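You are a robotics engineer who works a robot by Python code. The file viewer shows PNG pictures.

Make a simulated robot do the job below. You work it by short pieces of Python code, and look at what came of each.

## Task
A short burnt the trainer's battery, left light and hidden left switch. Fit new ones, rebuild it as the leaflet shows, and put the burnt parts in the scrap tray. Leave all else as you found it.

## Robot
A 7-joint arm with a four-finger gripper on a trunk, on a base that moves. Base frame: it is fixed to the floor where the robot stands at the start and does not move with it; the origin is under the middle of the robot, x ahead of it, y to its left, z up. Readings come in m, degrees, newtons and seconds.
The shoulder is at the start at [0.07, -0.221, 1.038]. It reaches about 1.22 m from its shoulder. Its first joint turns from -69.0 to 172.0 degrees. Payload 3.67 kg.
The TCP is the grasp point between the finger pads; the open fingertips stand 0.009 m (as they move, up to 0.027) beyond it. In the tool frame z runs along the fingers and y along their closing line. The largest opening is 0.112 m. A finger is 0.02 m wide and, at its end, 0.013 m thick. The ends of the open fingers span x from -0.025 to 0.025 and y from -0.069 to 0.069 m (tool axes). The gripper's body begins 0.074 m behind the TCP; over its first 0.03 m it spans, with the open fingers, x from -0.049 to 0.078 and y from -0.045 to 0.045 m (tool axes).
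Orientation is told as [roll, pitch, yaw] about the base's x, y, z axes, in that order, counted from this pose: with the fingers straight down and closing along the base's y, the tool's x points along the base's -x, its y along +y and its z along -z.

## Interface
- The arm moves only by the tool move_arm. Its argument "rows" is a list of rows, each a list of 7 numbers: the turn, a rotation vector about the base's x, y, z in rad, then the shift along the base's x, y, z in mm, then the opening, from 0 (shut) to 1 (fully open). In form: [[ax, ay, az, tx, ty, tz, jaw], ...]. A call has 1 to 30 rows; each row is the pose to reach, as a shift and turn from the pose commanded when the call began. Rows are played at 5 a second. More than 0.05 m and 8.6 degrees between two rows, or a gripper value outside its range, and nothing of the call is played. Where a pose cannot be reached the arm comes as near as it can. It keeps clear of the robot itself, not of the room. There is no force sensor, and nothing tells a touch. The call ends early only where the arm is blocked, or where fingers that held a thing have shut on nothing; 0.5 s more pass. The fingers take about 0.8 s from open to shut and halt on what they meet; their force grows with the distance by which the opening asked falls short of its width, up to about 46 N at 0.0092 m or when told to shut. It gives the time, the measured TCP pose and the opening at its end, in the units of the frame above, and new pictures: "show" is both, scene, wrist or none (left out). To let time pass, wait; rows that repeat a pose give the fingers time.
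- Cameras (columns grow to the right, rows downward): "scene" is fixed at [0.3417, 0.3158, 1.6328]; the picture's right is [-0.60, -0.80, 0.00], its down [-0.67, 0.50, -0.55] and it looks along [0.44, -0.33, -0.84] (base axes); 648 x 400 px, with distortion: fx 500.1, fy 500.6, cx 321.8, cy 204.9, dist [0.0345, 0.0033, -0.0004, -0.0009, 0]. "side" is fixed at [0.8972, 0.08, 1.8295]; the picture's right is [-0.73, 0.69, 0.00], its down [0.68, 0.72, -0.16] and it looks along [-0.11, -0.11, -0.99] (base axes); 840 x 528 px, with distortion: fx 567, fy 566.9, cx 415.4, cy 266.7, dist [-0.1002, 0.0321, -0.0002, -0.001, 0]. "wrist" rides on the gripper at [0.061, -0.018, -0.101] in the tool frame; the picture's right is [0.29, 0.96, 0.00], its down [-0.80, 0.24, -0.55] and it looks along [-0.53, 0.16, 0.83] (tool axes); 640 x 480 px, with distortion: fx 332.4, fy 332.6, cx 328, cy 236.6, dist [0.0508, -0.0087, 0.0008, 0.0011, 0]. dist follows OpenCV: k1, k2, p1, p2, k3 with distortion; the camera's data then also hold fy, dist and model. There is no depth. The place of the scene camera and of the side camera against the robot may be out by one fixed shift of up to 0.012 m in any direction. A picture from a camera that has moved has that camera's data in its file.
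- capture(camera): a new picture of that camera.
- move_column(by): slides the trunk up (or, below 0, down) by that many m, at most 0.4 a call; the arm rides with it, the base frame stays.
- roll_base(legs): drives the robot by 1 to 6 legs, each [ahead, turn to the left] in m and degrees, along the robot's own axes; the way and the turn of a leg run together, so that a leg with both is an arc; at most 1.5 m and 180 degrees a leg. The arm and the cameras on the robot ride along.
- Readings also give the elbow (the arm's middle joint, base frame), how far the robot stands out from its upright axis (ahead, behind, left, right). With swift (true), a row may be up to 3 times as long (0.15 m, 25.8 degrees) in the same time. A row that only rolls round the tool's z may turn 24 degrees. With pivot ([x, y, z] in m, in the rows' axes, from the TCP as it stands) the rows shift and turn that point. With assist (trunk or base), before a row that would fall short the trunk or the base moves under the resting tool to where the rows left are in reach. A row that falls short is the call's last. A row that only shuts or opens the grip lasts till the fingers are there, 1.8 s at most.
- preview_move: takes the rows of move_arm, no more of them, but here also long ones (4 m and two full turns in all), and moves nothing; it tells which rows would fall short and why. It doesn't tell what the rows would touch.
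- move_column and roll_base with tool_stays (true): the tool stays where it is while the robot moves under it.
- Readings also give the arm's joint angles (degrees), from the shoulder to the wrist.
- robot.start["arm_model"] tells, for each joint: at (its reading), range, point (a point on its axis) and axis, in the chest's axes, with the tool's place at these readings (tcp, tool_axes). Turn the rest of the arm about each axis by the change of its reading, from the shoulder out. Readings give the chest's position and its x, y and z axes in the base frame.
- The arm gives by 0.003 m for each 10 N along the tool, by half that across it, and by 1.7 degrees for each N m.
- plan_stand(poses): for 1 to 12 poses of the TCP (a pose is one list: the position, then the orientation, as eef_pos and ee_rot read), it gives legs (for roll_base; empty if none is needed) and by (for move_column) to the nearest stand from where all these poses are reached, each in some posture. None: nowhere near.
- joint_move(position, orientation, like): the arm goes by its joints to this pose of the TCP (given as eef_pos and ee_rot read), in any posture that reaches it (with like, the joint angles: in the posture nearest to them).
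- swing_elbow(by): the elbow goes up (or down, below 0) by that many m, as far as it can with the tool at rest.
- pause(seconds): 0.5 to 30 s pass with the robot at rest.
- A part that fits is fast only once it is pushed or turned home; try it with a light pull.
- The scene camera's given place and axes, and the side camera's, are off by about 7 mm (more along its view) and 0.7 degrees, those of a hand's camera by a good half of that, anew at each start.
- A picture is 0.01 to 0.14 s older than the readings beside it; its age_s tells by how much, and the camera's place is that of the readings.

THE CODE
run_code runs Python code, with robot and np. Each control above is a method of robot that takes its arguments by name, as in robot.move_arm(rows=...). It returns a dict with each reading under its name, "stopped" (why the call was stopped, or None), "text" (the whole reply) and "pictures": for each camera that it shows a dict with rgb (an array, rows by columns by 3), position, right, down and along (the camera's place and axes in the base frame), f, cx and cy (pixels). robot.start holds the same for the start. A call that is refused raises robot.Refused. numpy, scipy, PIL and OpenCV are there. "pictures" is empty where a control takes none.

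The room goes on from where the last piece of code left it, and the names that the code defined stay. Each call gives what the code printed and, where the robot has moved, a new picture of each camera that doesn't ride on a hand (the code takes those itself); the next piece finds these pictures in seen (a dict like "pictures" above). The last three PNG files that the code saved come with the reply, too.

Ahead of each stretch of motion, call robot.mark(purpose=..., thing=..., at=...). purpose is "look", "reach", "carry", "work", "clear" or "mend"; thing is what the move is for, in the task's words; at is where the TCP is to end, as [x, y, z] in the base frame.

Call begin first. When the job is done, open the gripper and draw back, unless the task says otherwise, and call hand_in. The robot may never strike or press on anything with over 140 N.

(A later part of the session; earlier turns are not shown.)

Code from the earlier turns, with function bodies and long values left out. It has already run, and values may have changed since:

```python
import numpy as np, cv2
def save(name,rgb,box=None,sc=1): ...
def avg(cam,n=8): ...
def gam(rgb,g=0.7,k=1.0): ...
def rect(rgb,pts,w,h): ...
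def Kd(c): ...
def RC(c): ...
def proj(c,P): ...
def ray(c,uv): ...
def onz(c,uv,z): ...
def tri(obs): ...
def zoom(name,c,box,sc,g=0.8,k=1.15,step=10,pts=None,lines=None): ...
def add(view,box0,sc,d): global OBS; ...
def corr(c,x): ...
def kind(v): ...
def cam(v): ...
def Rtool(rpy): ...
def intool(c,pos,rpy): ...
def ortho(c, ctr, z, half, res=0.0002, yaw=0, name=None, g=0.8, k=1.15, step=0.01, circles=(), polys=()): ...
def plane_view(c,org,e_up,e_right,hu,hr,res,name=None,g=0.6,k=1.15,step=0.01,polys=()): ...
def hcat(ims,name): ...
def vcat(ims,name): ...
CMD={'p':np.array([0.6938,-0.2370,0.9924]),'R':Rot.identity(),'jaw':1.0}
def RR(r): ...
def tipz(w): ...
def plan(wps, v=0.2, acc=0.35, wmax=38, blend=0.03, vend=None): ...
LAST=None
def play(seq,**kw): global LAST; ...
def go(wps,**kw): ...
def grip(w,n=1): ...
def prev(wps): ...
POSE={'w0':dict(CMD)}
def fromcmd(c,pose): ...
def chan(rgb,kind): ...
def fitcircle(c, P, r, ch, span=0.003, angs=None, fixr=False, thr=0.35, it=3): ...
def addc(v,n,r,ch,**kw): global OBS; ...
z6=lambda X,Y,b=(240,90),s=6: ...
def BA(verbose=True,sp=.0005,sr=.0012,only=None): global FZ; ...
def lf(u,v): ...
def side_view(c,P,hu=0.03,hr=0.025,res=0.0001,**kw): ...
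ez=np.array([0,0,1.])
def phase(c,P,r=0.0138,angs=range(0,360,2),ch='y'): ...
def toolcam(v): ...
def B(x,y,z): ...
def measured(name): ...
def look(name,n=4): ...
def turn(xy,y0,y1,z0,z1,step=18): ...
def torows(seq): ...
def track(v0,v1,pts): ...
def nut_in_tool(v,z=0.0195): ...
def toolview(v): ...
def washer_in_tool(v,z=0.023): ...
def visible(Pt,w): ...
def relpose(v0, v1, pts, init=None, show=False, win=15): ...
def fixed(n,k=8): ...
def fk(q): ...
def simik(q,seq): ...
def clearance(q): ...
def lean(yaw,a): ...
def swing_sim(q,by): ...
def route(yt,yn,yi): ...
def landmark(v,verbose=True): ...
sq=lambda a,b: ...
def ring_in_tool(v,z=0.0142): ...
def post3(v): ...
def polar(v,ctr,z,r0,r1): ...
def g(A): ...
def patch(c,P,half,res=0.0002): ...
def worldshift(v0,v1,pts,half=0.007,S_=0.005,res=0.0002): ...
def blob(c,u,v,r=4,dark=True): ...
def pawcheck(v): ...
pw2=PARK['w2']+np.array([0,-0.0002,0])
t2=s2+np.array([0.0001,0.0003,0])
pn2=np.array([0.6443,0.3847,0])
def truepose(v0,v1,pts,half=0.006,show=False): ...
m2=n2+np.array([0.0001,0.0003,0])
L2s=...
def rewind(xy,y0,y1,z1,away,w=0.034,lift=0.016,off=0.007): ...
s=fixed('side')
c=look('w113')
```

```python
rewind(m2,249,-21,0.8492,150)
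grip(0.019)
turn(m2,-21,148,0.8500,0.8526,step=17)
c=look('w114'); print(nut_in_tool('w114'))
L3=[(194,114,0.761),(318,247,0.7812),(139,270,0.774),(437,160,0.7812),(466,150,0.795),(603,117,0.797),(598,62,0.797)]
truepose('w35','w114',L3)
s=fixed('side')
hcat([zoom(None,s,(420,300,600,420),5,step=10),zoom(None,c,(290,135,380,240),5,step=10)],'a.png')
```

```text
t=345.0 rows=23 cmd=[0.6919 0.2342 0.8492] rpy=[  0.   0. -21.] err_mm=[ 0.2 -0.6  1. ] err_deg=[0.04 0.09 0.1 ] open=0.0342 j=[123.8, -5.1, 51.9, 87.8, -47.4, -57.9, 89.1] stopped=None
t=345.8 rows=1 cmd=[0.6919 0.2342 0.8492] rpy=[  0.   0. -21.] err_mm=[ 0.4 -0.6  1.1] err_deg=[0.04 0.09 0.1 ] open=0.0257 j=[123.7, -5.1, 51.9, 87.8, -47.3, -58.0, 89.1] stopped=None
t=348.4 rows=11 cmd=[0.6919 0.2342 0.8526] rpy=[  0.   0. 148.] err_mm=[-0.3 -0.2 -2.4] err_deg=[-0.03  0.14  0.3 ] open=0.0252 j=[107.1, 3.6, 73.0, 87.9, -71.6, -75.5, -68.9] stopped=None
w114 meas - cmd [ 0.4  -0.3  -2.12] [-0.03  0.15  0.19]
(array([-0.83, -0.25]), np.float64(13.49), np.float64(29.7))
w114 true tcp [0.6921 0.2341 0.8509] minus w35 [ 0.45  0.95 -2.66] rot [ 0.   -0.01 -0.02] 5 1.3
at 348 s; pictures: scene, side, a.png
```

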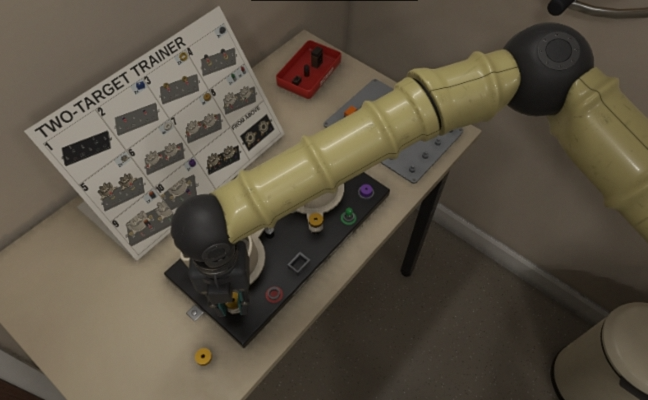

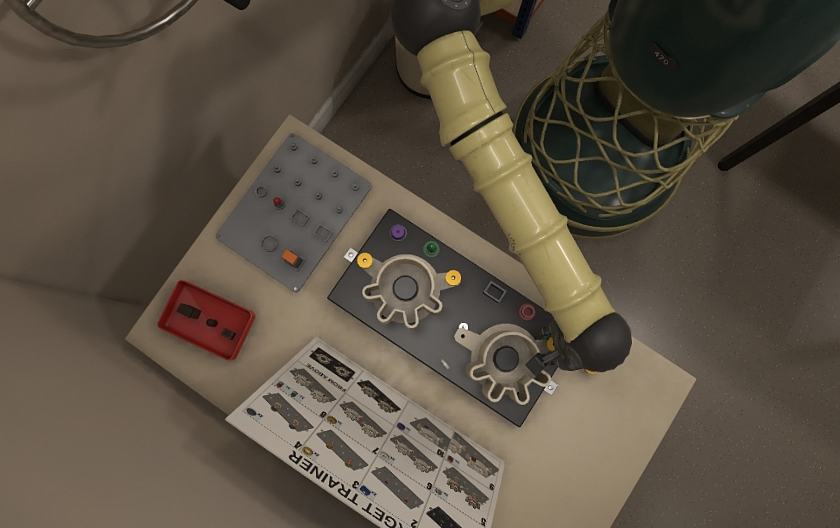

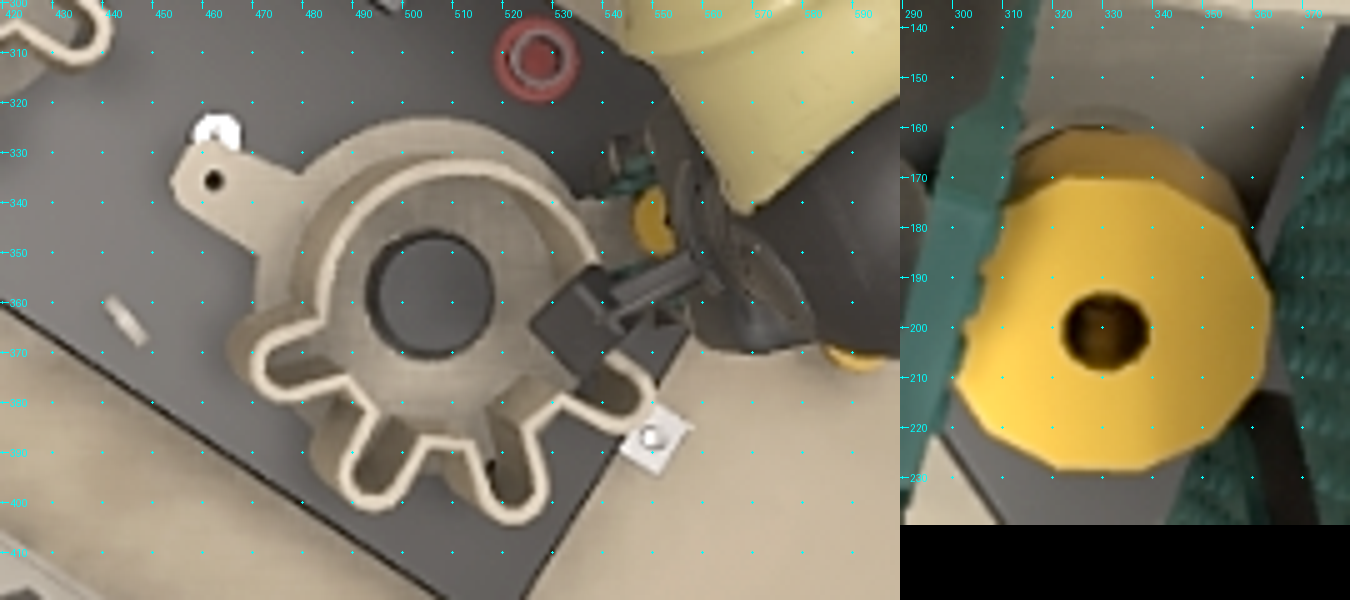

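```python
turn(m2,148,250,0.8526,0.8528,step=17)
c=look('w115'); print(nut_in_tool('w115')); truepose('w30','w115',L2s[:4]+L2s[5:7]); 
hcat([zoom(None,cam(v),(290,135,380,240),5,step=10) for v in('w113','w115')],'a.png')
```

```text
t=350.3 rows=7 cmd=[0.6919 0.2342 0.8528] rpy=[   0.    0. -110.] err_mm=[ 0.2 -0.2  1.8] err_deg=[-0.06  0.13 -0.  ] open=0.0252 j=[101.3, 5.0, 80.4, 87.8, -78.3, -82.0, -169.0] stopped=None
w115 meas - cmd [ 0.41 -0.4   1.36] [-0.02  0.07 -0.  ]
(array([-0.86, -0.36]), np.float64(13.43), np.float64(29.9))
w115 true tcp [0.6926 0.2336 0.8536] minus w30 [0.17 0.07 6.1 ] rot [-0.01 -0.03 -0.11] 5 1.7
at 350 s; pictures: scene, side, a.png
```

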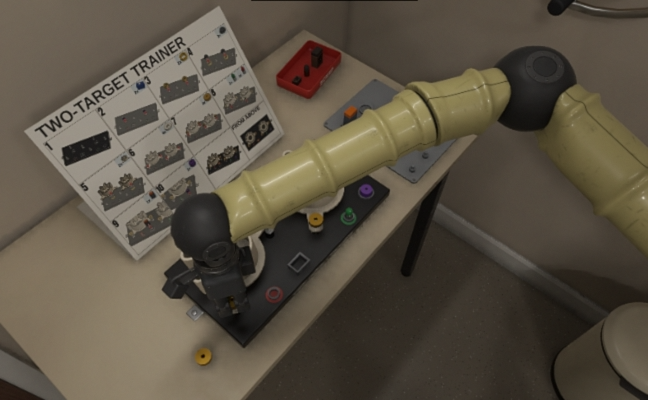

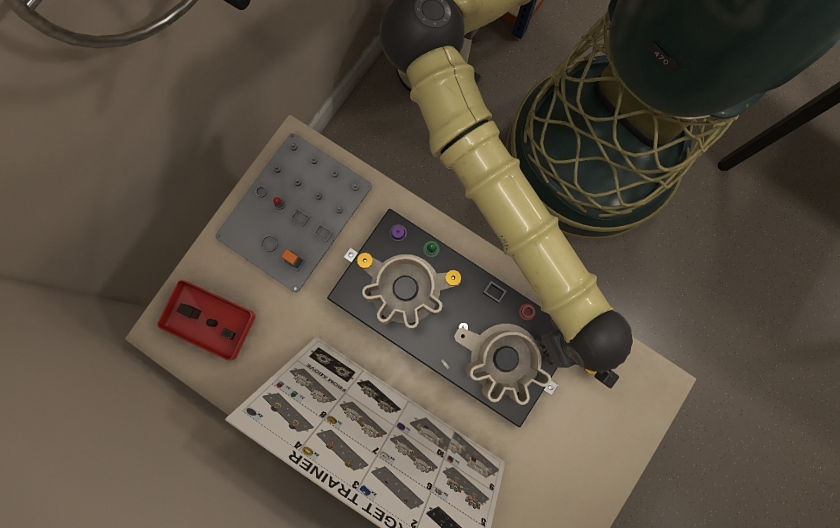

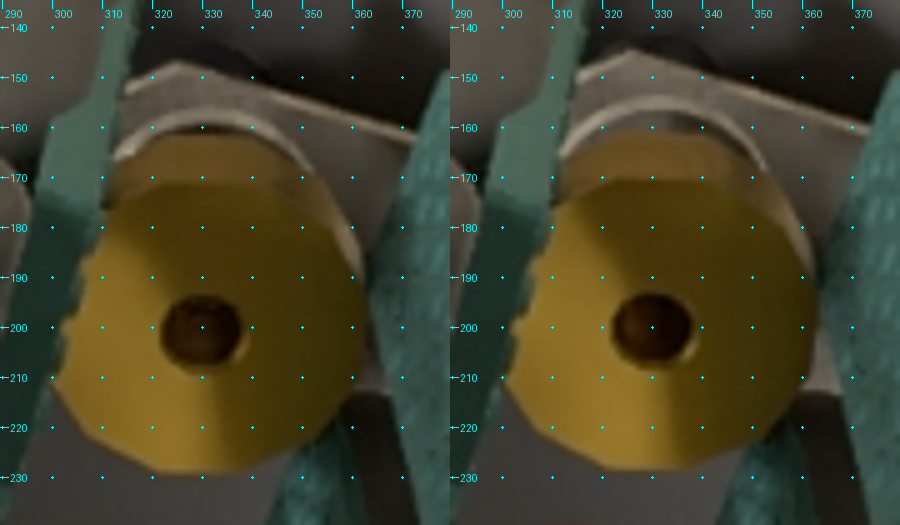

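```python
robot.mark(purpose='mend',thing='park the outer nut',at=[0.6443,0.3847,0.794])
go([(m2+ez*0.882,None,None),(m2+np.array([-0.012,0.03,0.884]),246,None),(pn2+ez*0.84,208,None),(pn2+ez*0.7936,None,None)],v=0.16,acc=0.25,blend=0.02)
grip(0.036); c=look('w116'); print(nut_in_tool('w116'))
robot.mark(purpose='mend',thing='take off the outer washer',at=[0.6923,0.2342,0.8345])
go([(pn2+ez*0.845,None,None),(t2+np.array([-0.014,0.028,0.876]),154,0.031),(t2+ez*0.874,None,None),(t2+ez*0.853,None,None)],v=0.18,acc=0.3,blend=0.02)
c=look('w117'); print(washer_in_tool('w117',z=POSE['w117']['m']['p'][2]-0.8118))
hcat([zoom(None,cam('w116'),(240,110,440,270),3,step=20),zoom(None,c,(100,0,640,320),2,step=40)],'a.png')
```

```text
t=353.1 rows=12 cmd=[0.6443 0.3847 0.7936] rpy=[   0.    0. -152.] err_mm=[1.4 0.  0.7] err_deg=[-0.04 -0.14 -0.1 ] open=0.0252 j=[100.0, -11.9, 75.7, 75.6, -76.1, -76.9, -123.3] stopped=None
t=354.0 rows=1 cmd=[0.6443 0.3847 0.7936] rpy=[   0.    0. -152.] err_mm=[ 0.5 -0.2 -0.1] err_deg=[-0.04 -0.14 -0.1 ] open=0.0354 j=[100.0, -11.9, 75.6, 75.6, -76.2, -76.8, -123.3] stopped=None
w116 meas - cmd [ 0.45  0.21 -0.4 ] [-0.04 -0.04 -0.05]
(array([-0.04, -0.31]), np.float64(13.53), np.float64(28.8))
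t=357.1 rows=13 cmd=[0.6923 0.2342 0.853 ] rpy=[  0.   0. 154.] err_mm=[ 1.  -2.3 -0.5] err_deg=[ 0.05 -0.13  0.1 ] open=0.0323 j=[107.6, 3.5, 72.6, 87.7, -71.3, -75.2, -75.0] stopped=None
w117 meas - cmd [ 0.9  -1.21 -0.64] [-0.03 -0.07  0.08]
(array([ 1.25, -0.28]), np.float64(4.3), 55)
at 357 s; pictures: scene, side, a.png
```

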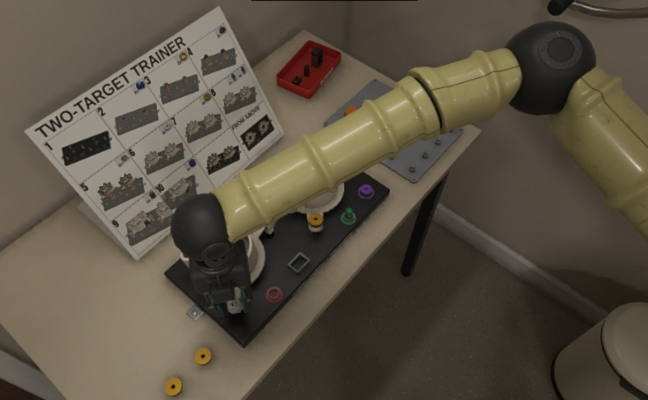

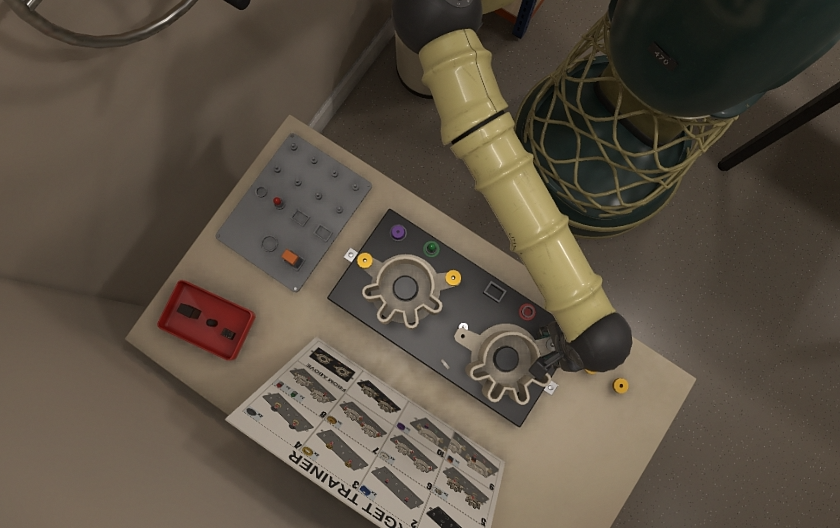

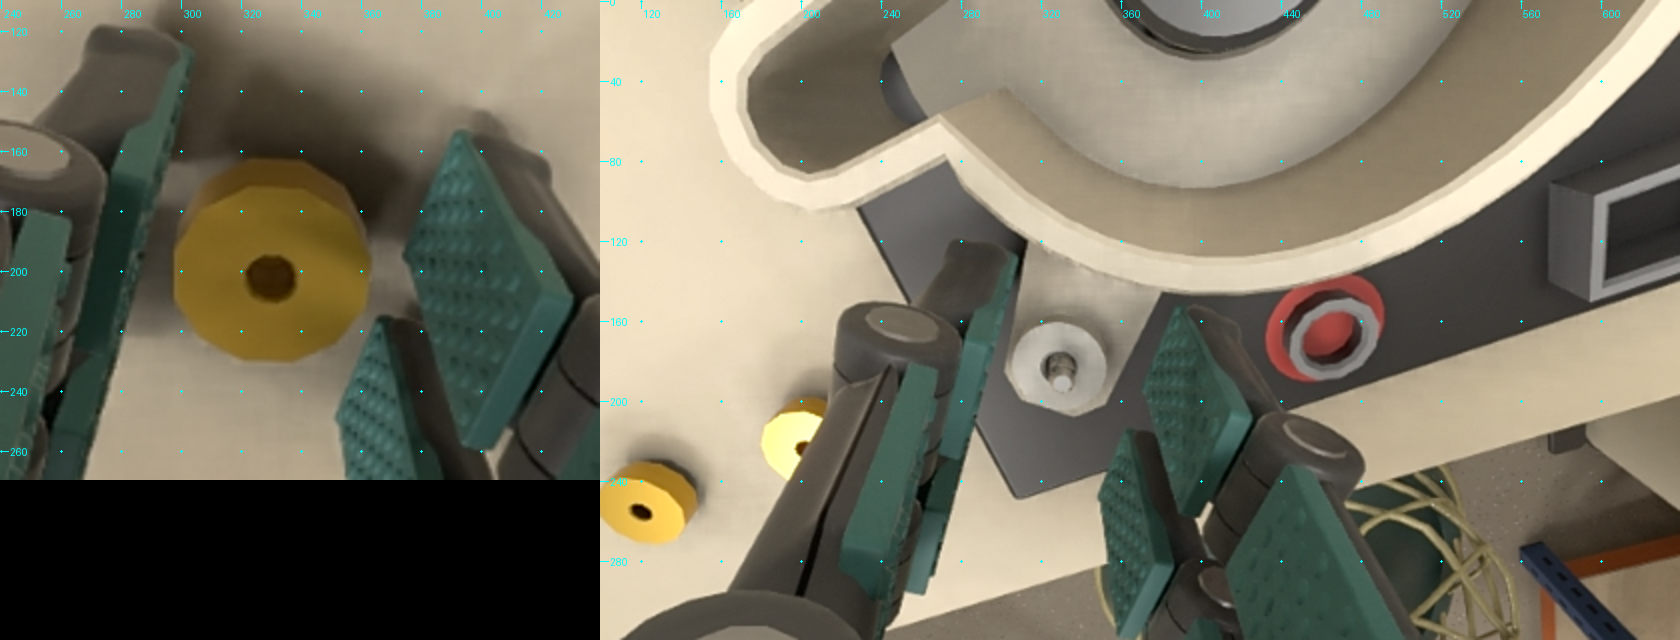

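```python
t3=t2+np.array([-0.0008,0.0005,0])
go([(t3+ez*0.8342,None,None)],v=0.06)
grip(0.015); c=look('w118'); print(washer_in_tool('w118'))
assert 0.018<LAST['opening']<0.0215
robot.mark(purpose='mend',thing='park the outer washer',at=[0.6002,0.3402,0.7875])
go([(t3+ez*0.872,None,None),(t3+np.array([-0.02,0.023,0.874]),None,None),(pw2+ez*0.84,148,None),(pw2+ez*0.7875,None,None)],v=0.16,acc=0.2,blend=0.015)
c=look('w119'); print(washer_in_tool('w119'))
hcat([zoom(None,cam(v),(240,110,440,270),3,step=20) for v in('w118','w119')],'a.png')
s=fixed('side',16); sc=fixed('scene',16)
zoom('b.png',s,(420,300,600,420),7,step=10)
```

```text
t=358.1 rows=3 cmd=[0.6915 0.2347 0.8342] rpy=[  0.   0. 154.] err_mm=[ 0.8 -1.4 -0.4] err_deg=[ 0.05 -0.13  0.1 ] open=0.0323 j=[106.3, 3.3, 72.0, 87.9, -72.6, -74.4, -74.5] stopped=None
t=358.8 rows=1 cmd=[0.6915 0.2347 0.8342] rpy=[  0.   0. 154.] err_mm=[-0.4 -2.5  2.3] err_deg=[-0.36 -0.05 -0.5 ] open=0.0215 j=[106.6, 3.3, 72.0, 88.0, -72.3, -74.6, -73.9] stopped=None
w118 meas - cmd [-0.09 -2.73  2.02] [-0.27 -0.02 -0.53]
(array([ 0.68, -1.36]), np.float64(4.26), 62)
Traceback (most recent call last):
  File "code121", line 4, in <module>
    assert 0.018<LAST['opening']<0.0215
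           ^^^^^^^^^^^^^^^^^^^^^^^^^^^^
AssertionError
at 359 s; pictures: scene, side
```

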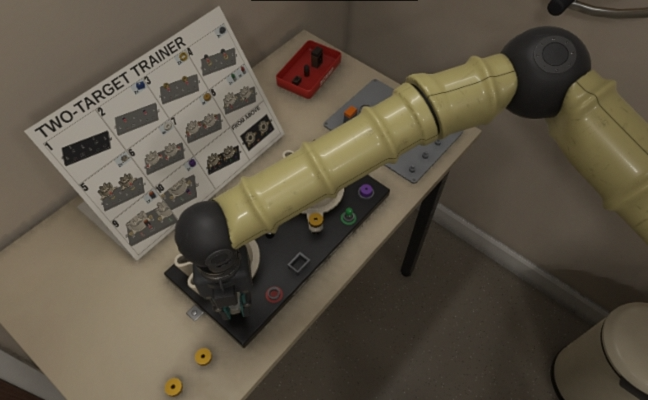

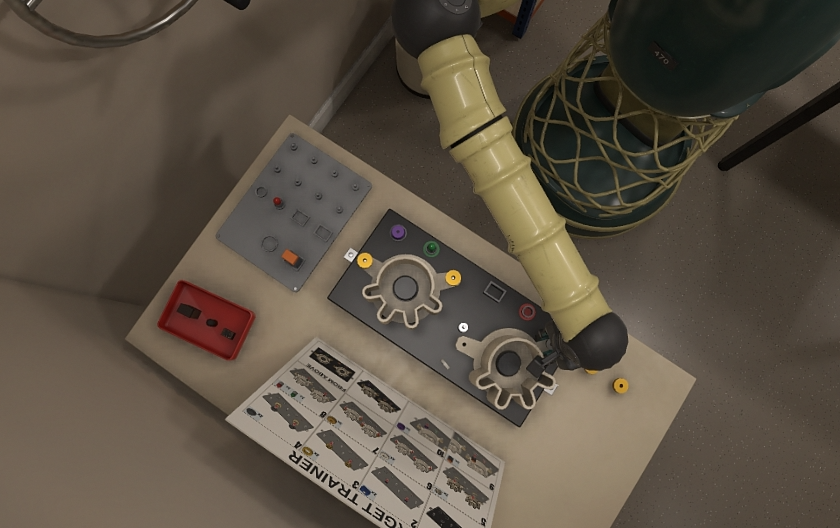

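```python
hcat([zoom(None,cam(v),(250,100,450,270),4.5,step=20,g=0.6) for v in('w99','w118')],'a.png')
s=fixed('side',16); sc=fixed('scene',16)
hcat([zoom(None,s,(430,305,590,425),6,step=10),zoom(None,sc,(160,215,300,335),6,step=10)],'b.png')
zoom('c.png',cam('w118'),(0,0,640,480),2,step=40)
```

```text
at 359 s; pictures: a.png, b.png, c.png
```

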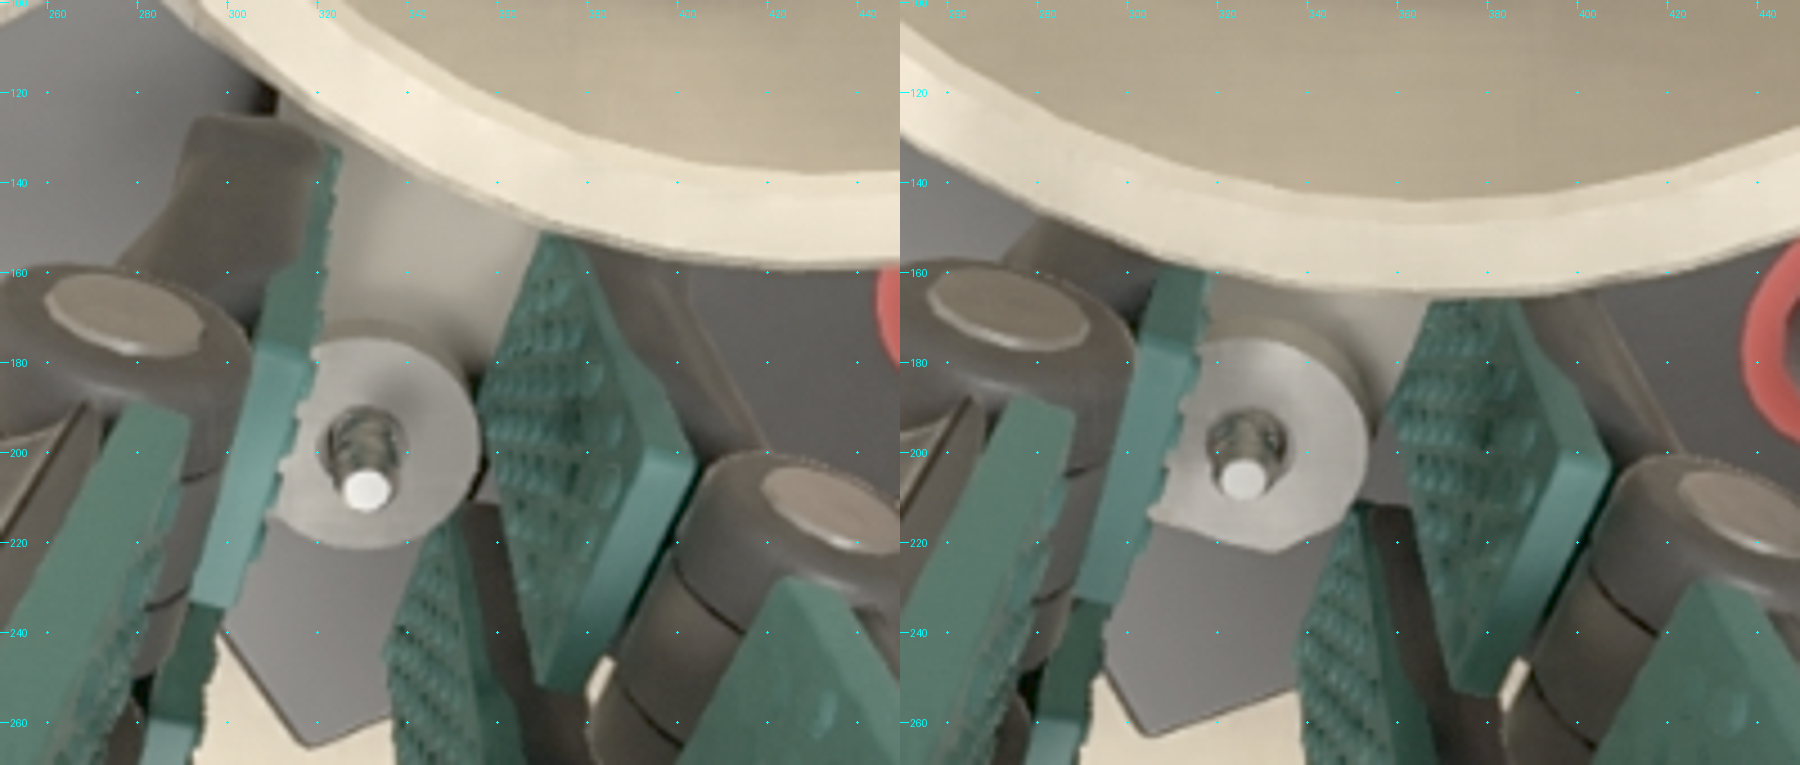

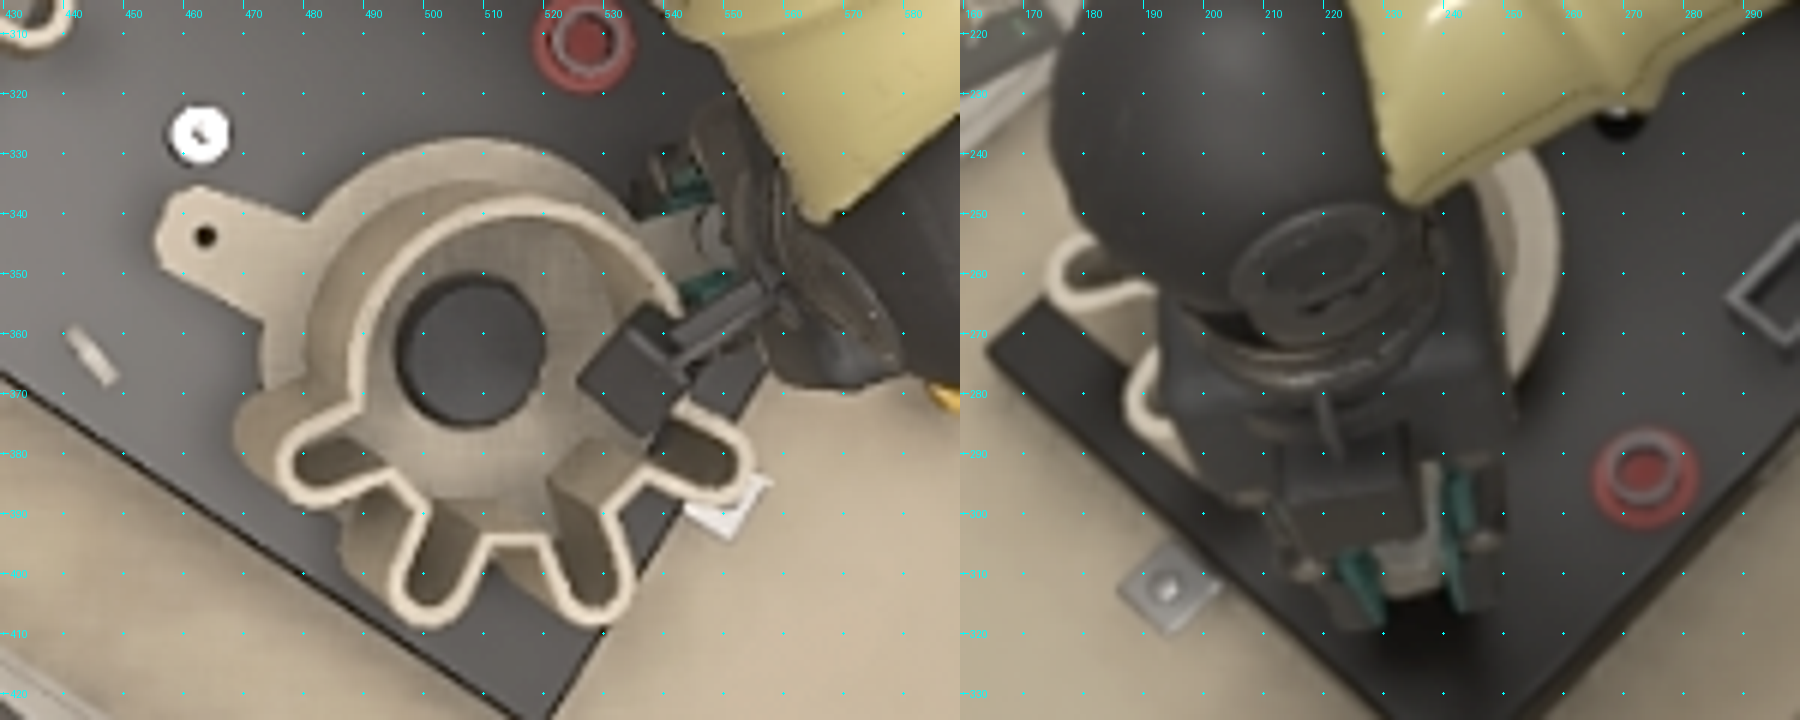

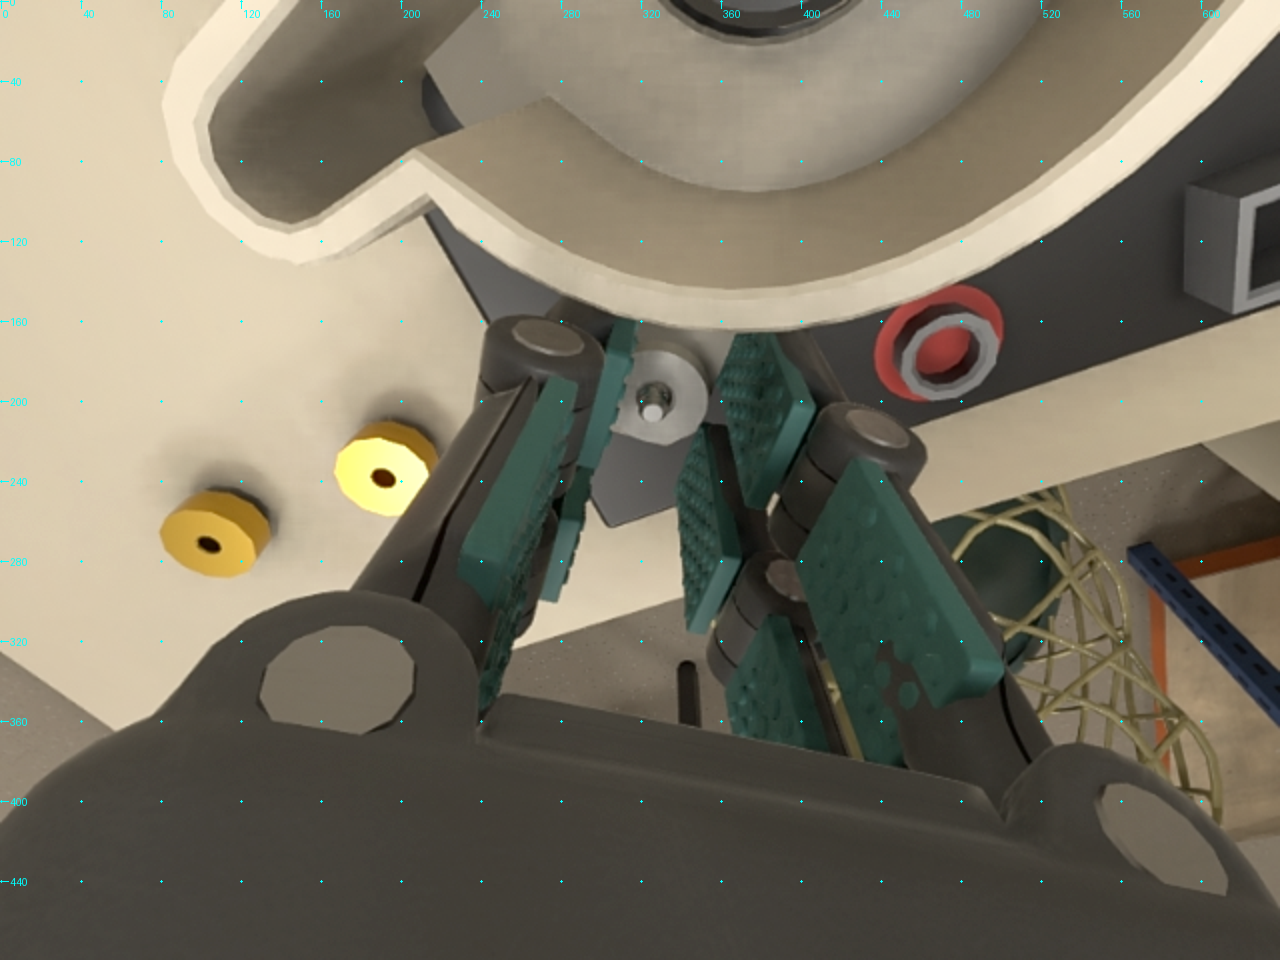

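```python
play([(t3+ez*0.8352,RR(154),0.022/0.112),(t3+ez*0.8362,RR(156),0.026/0.112),(t3+ez*0.8370,RR(158),0.030/0.112)])
c=look('w119'); print(washer_in_tool('w119',z=POSE['w119']['m']['p'][2]-0.8118))
s=fixed('side',16); sc=fixed('scene',16)
hcat([zoom(None,s,(430,305,590,425),6,step=10),zoom(None,c,(250,100,450,270),4.5,step=20,g=0.6)],'b.png')
L3=[(318,247,0.7812),(139,270,0.774),(437,160,0.7812),(466,150,0.795),(603,117,0.797),(598,62,0.797),(450,174,0.7812),(125,255,0.774)]
for v in('w36','w99','w117','w118','w119'): truepose('w35',v,L3)
```

```text
t=360.0 rows=3 cmd=[0.6915 0.2347 0.837 ] rpy=[  0.   0. 158.] err_mm=[-0.4  0.1  1.2] err_deg=[-0.13 -0.06 -0.1 ] open=0.0303 j=[106.5, 3.3, 72.3, 87.9, -72.3, -74.8, -78.3] stopped=None
w119 meas - cmd [ 0.06 -0.39  1.  ] [-0.1   0.   -0.09]
(array([-0.01, -0.89]), np.float64(4.28), 59)
w36 true tcp [0.6926 0.2335 0.8351] minus w35 [  0.92   0.39 -18.43] rot [-0.   -0.01 -0.07] 5 1.3
w99 true tcp [0.6925 0.2342 0.8351] minus w35 [  0.85   1.04 -18.46] rot [-0.01 -0.01 -0.07] 5 1.5
w117 true tcp [0.6931 0.2338 0.8523] minus w35 [ 1.4   0.67 -1.24] rot [ 0.05  0.   -0.05] 8 3.4
w118 true tcp [0.6917 0.2322 0.8364] minus w35 [  0.03  -0.97 -17.17] rot [ 0.04  0.02 -0.09] 7 8.5
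w119 true tcp [0.6911 0.234  0.837 ] minus w35 [ -0.56   0.89 -16.57] rot [-0.03  0.   -0.07] 6 12.7
at 360 s; pictures: scene, side, b.png
```

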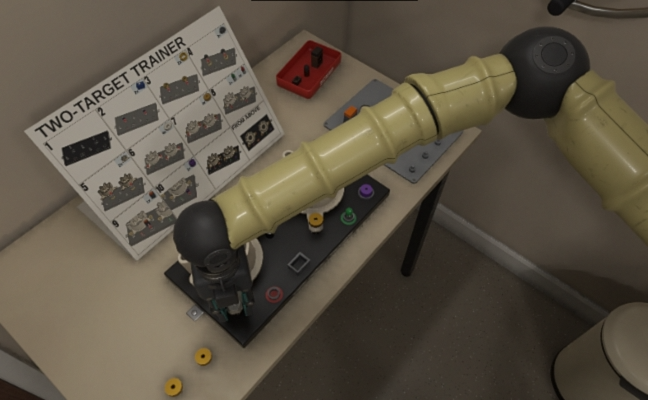

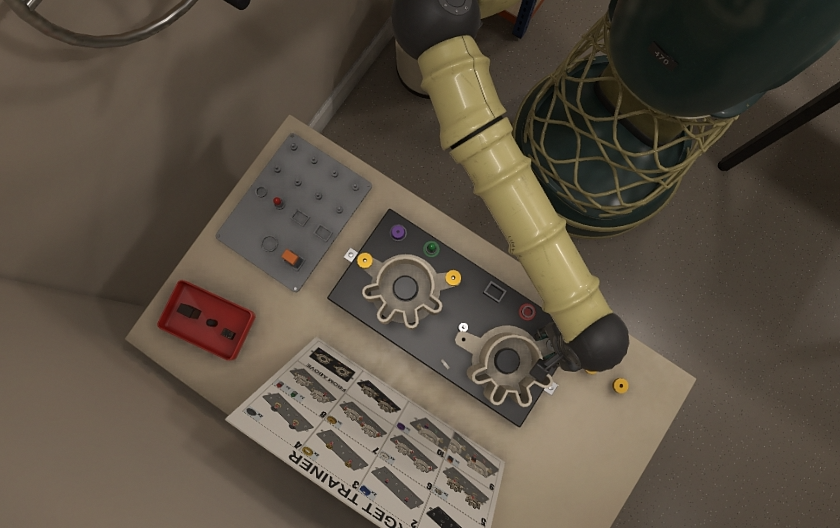

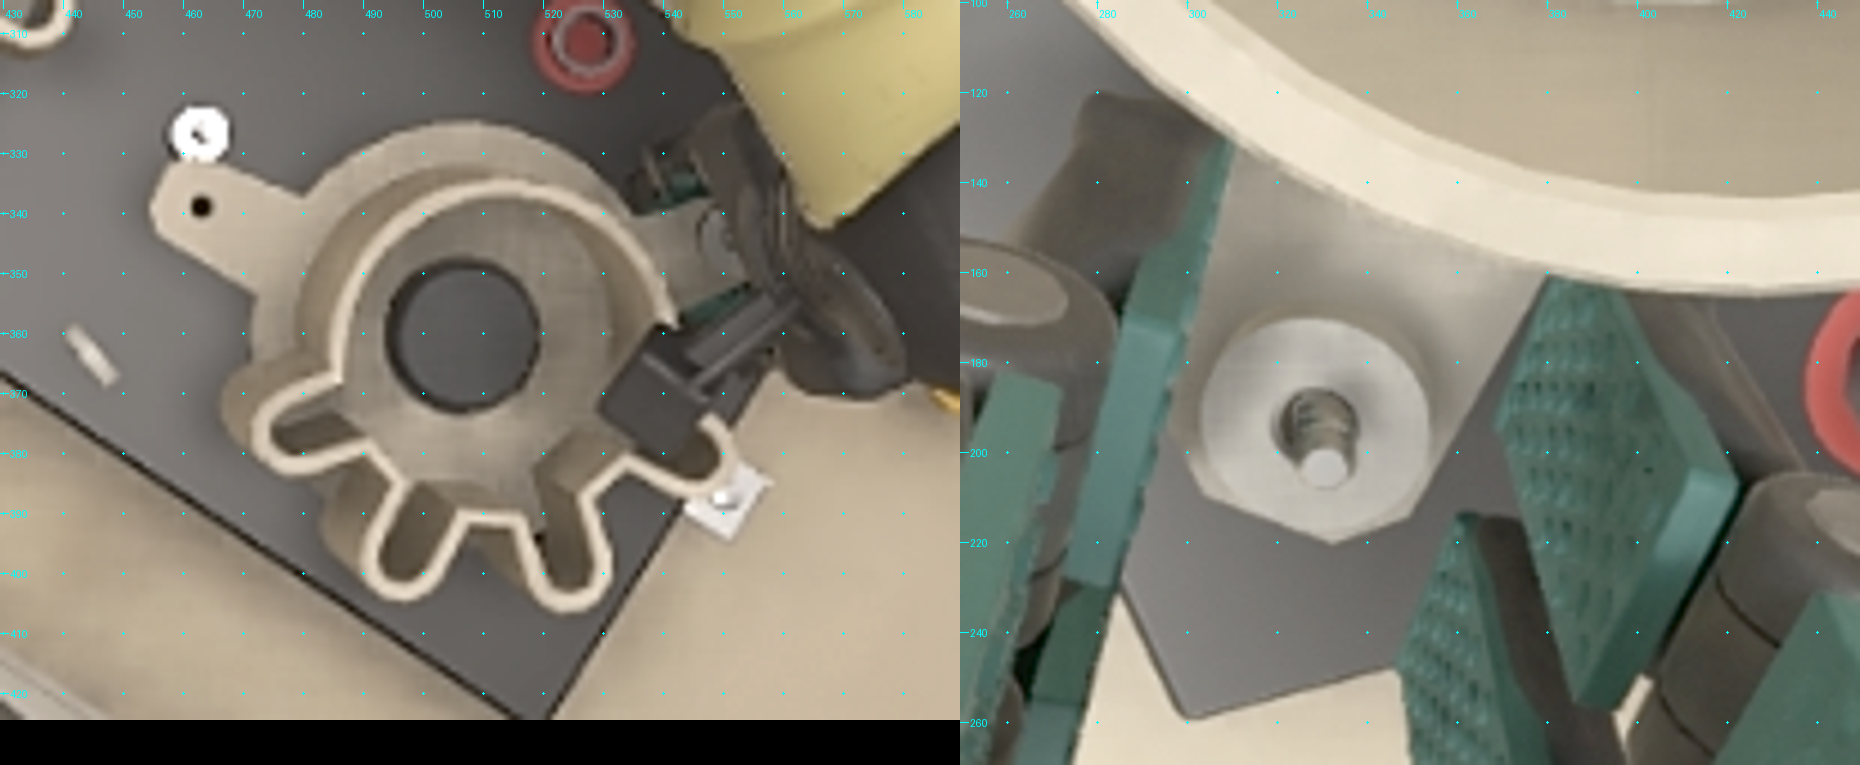

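```python
t4=t3+np.array([0.0005,0.0002,0])
play([(t4+ez*0.8366,CMD['R'],0.024/0.112),(t4+ez*0.8366,CMD['R'],0.015/0.112)])
c=look('w120'); print(washer_in_tool('w120',z=0.025))
hcat([zoom(None,cam(v),(250,100,450,270),4.5,step=20,g=0.6) for v in('w99','w120')],'a.png')
assert 0.018<LAST['opening']<0.0205
robot.mark(purpose='mend',thing='park the outer washer',at=[0.6002,0.3402,0.789])
go([(t4+ez*0.872,None,None),(t4+np.array([-0.02,0.023,0.874]),None,None),(pw2+ez*0.84,148,None),(pw2+ez*0.7890,None,None)],v=0.16,acc=0.2,blend=0.015)
c=look('w121'); print(washer_in_tool('w121',z=0.025))
hcat([zoom(None,cam(v),(240,110,440,270),3,step=20) for v in('w120','w121')],'a.png')
s=fixed('side',16); sc=fixed('scene',16)
zoom('b.png',s,(420,300,600,420),7,step=10)
```

```text
t=361.2 rows=2 cmd=[0.692  0.2349 0.8366] rpy=[  0.   0. 158.] err_mm=[-0.4 -0.2  3.9] err_deg=[-0.26 -0.11 -0.1 ] open=0.016 j=[106.6, 3.3, 72.2, 87.8, -72.2, -74.9, -78.4] stopped=None
w120 meas - cmd [-0.4  -0.28  3.16] [-0.22 -0.05 -0.11]
(array([-0.19, -1.03]), np.float64(3.94), 54)
Traceback (most recent call last):
  File "code124", line 5, in <module>
    assert 0.018<LAST['opening']<0.0205
           ^^^^^^^^^^^^^^^^^^^^^^^^^^^^
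AssertionError
at 361 s; pictures: scene, side, a.png
```

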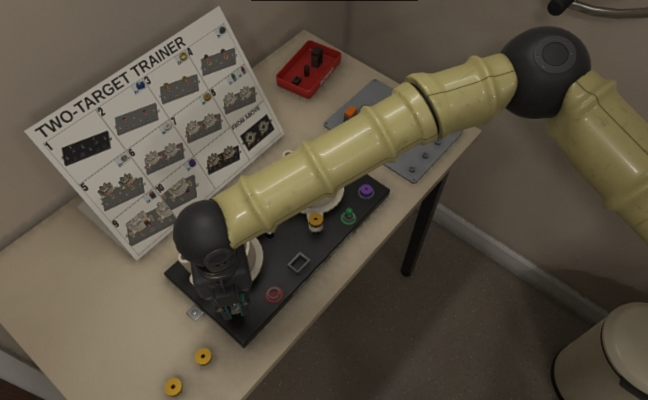

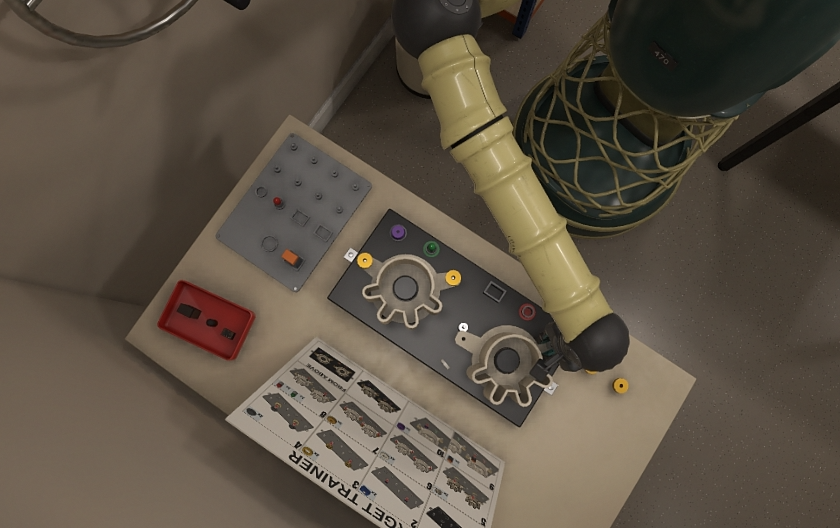

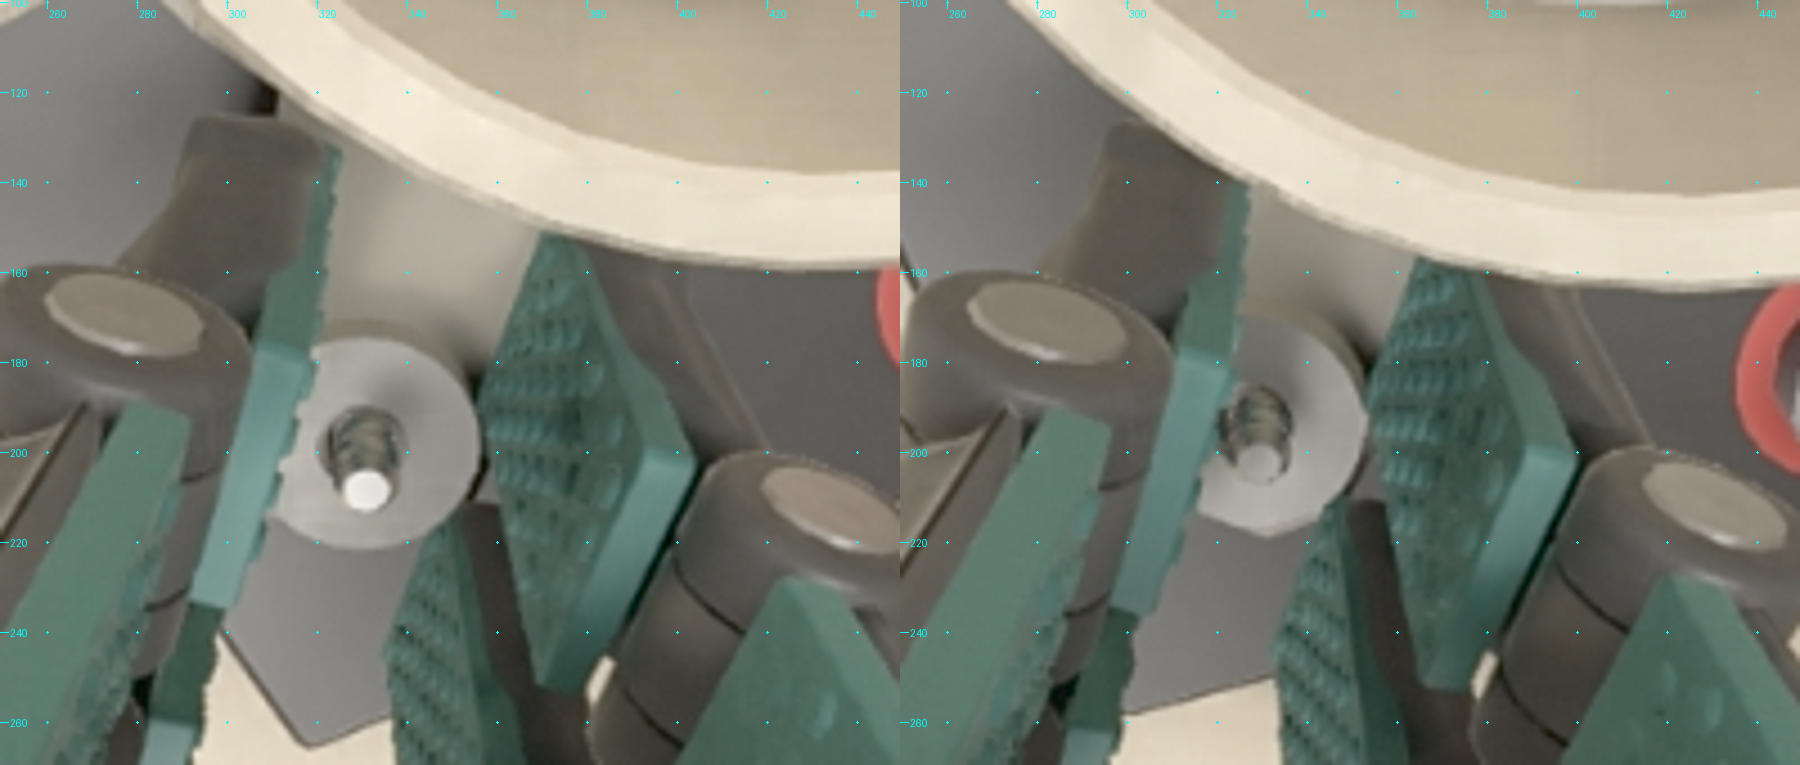

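```python
t5=t4+np.array([0.0003,0.0003,0])
play([(t4+ez*0.8370,CMD['R'],0.025/0.112),(t5+ez*0.8360,RR(156.5),0.025/0.112),(t5+ez*0.8349,RR(156),0.025/0.112)])
c=look('w121'); t=truepose('w35','w121',L3); print(washer_in_tool('w121',z=t[2]-0.8118)); truepose('w35','w120',L3); truepose('w35','w100',L3); print(washer_in_tool('w100'))
hcat([zoom(None,cam(v),(250,100,450,270),4.5,step=20,g=0.6) for v in('w100','w121')],'a.png')
```

```text
t=362.3 rows=3 cmd=[0.6923 0.2352 0.8349] rpy=[  0.   0. 156.] err_mm=[ 0.5 -1.3  4.4] err_deg=[-0.21 -0.23  0.2 ] open=0.0251 j=[106.7, 3.2, 71.9, 87.8, -72.2, -74.4, -76.6] stopped=None
w121 meas - cmd [ 0.19 -0.46  3.73] [-0.16 -0.2   0.14]
w121 true tcp [0.6924 0.2351 0.8375] minus w35 [  0.73   1.98 -16.09] rot [-0.02  0.01 -0.04] 6 11.6
(array([0.51, 0.53]), np.float64(4.27), 59)
w120 true tcp [0.6915 0.2335 0.8388] minus w35 [ -0.17   0.32 -14.71] rot [-0.04  0.01 -0.06] 5 9.7
w100 true tcp [0.6926 0.2339 0.835 ] minus w35 [  0.99   0.74 -18.56] rot [-0.01 -0.02 -0.05] 5 1.5
(array([ 0.03, -0.38]), np.float64(4.24), 62)
at 362 s; pictures: scene, side, a.png
```

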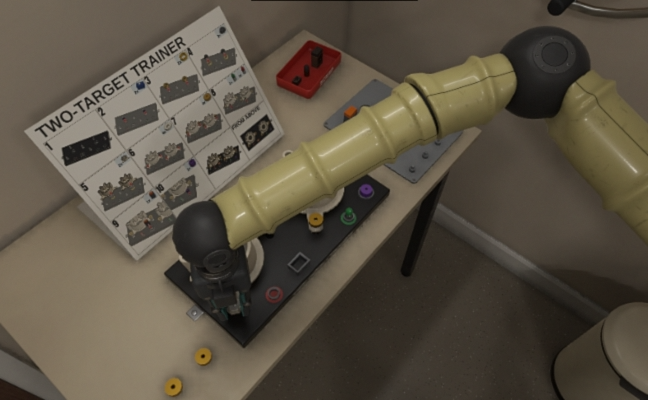

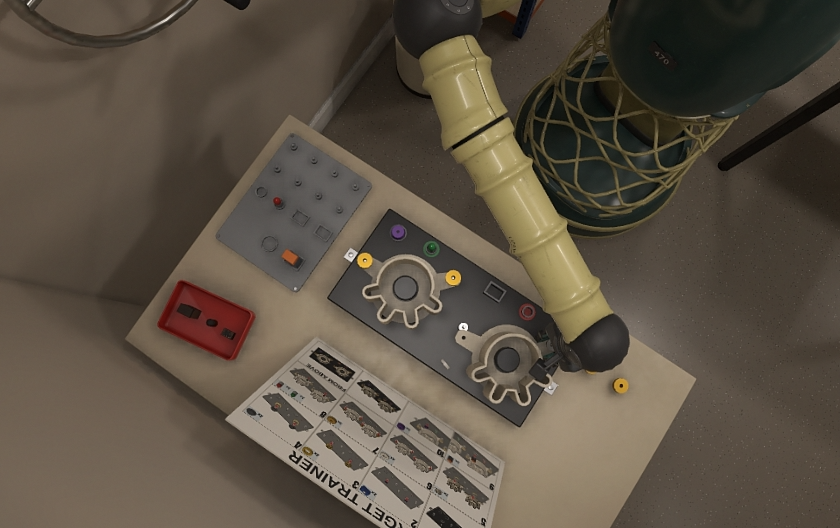

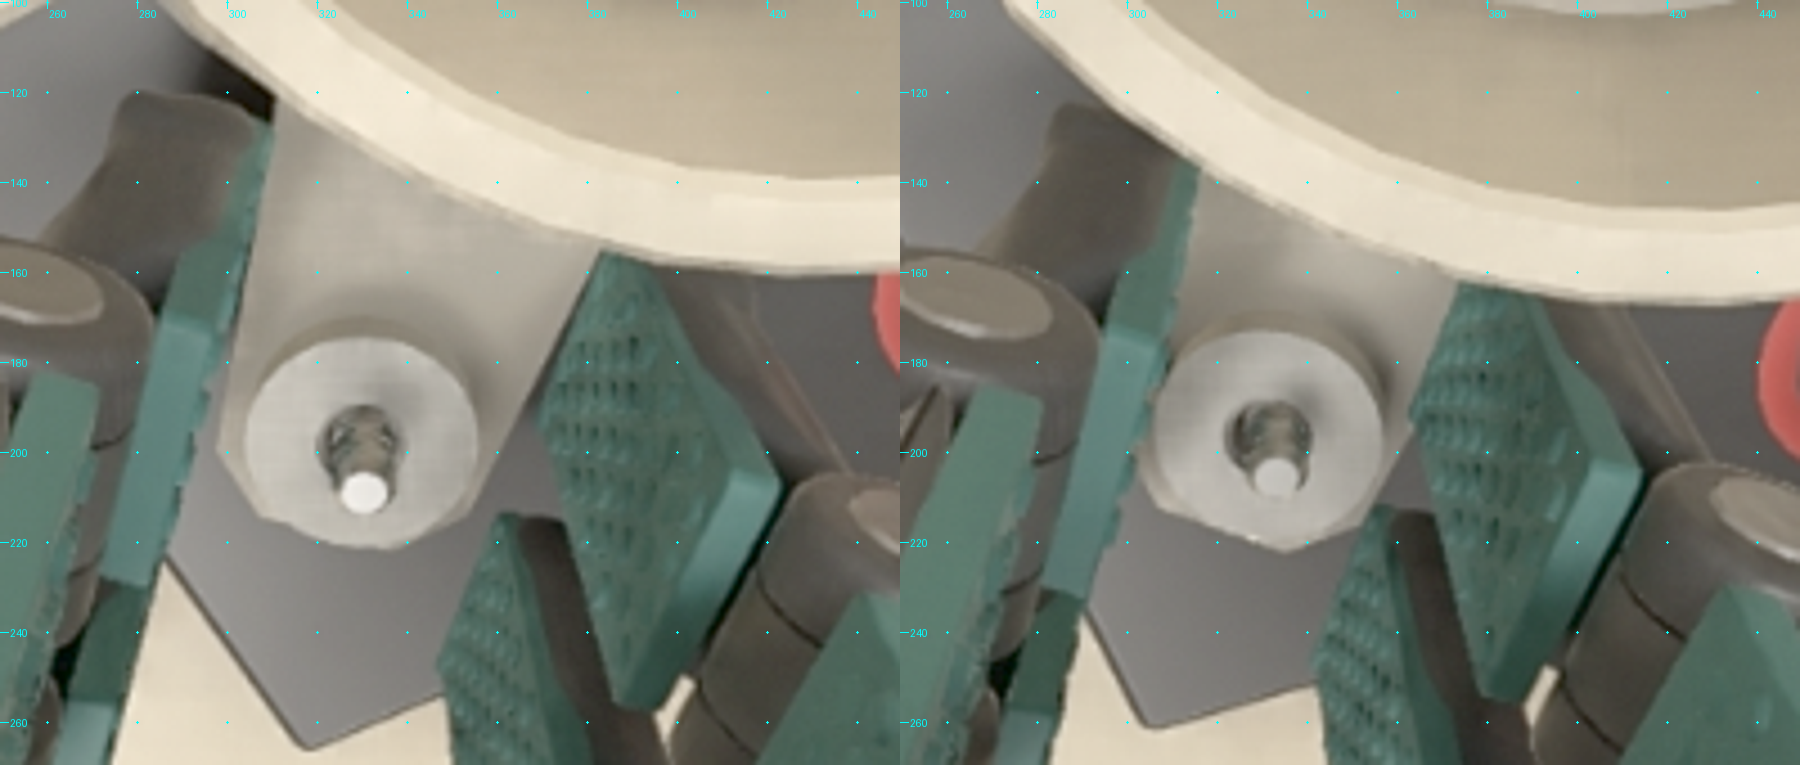

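```python
s=fixed('side',16); sc=fixed('scene',16)
hcat([zoom(None,cam('sd'),(445,305,565,415),8,step=10),zoom(None,s,(445,305,565,415),8,step=10)],'a.png')
hcat([zoom(None,cam('sc'),(165,205,285,325),8,step=10),zoom(None,sc,(165,205,285,325),8,step=10)],'b.png')
hcat([zoom(None,cam(v),(0,0,640,480),1.5,step=40) for v in('w100','w121')],'c.png')
```

```text
at 362 s; pictures: a.png, b.png, c.png
```

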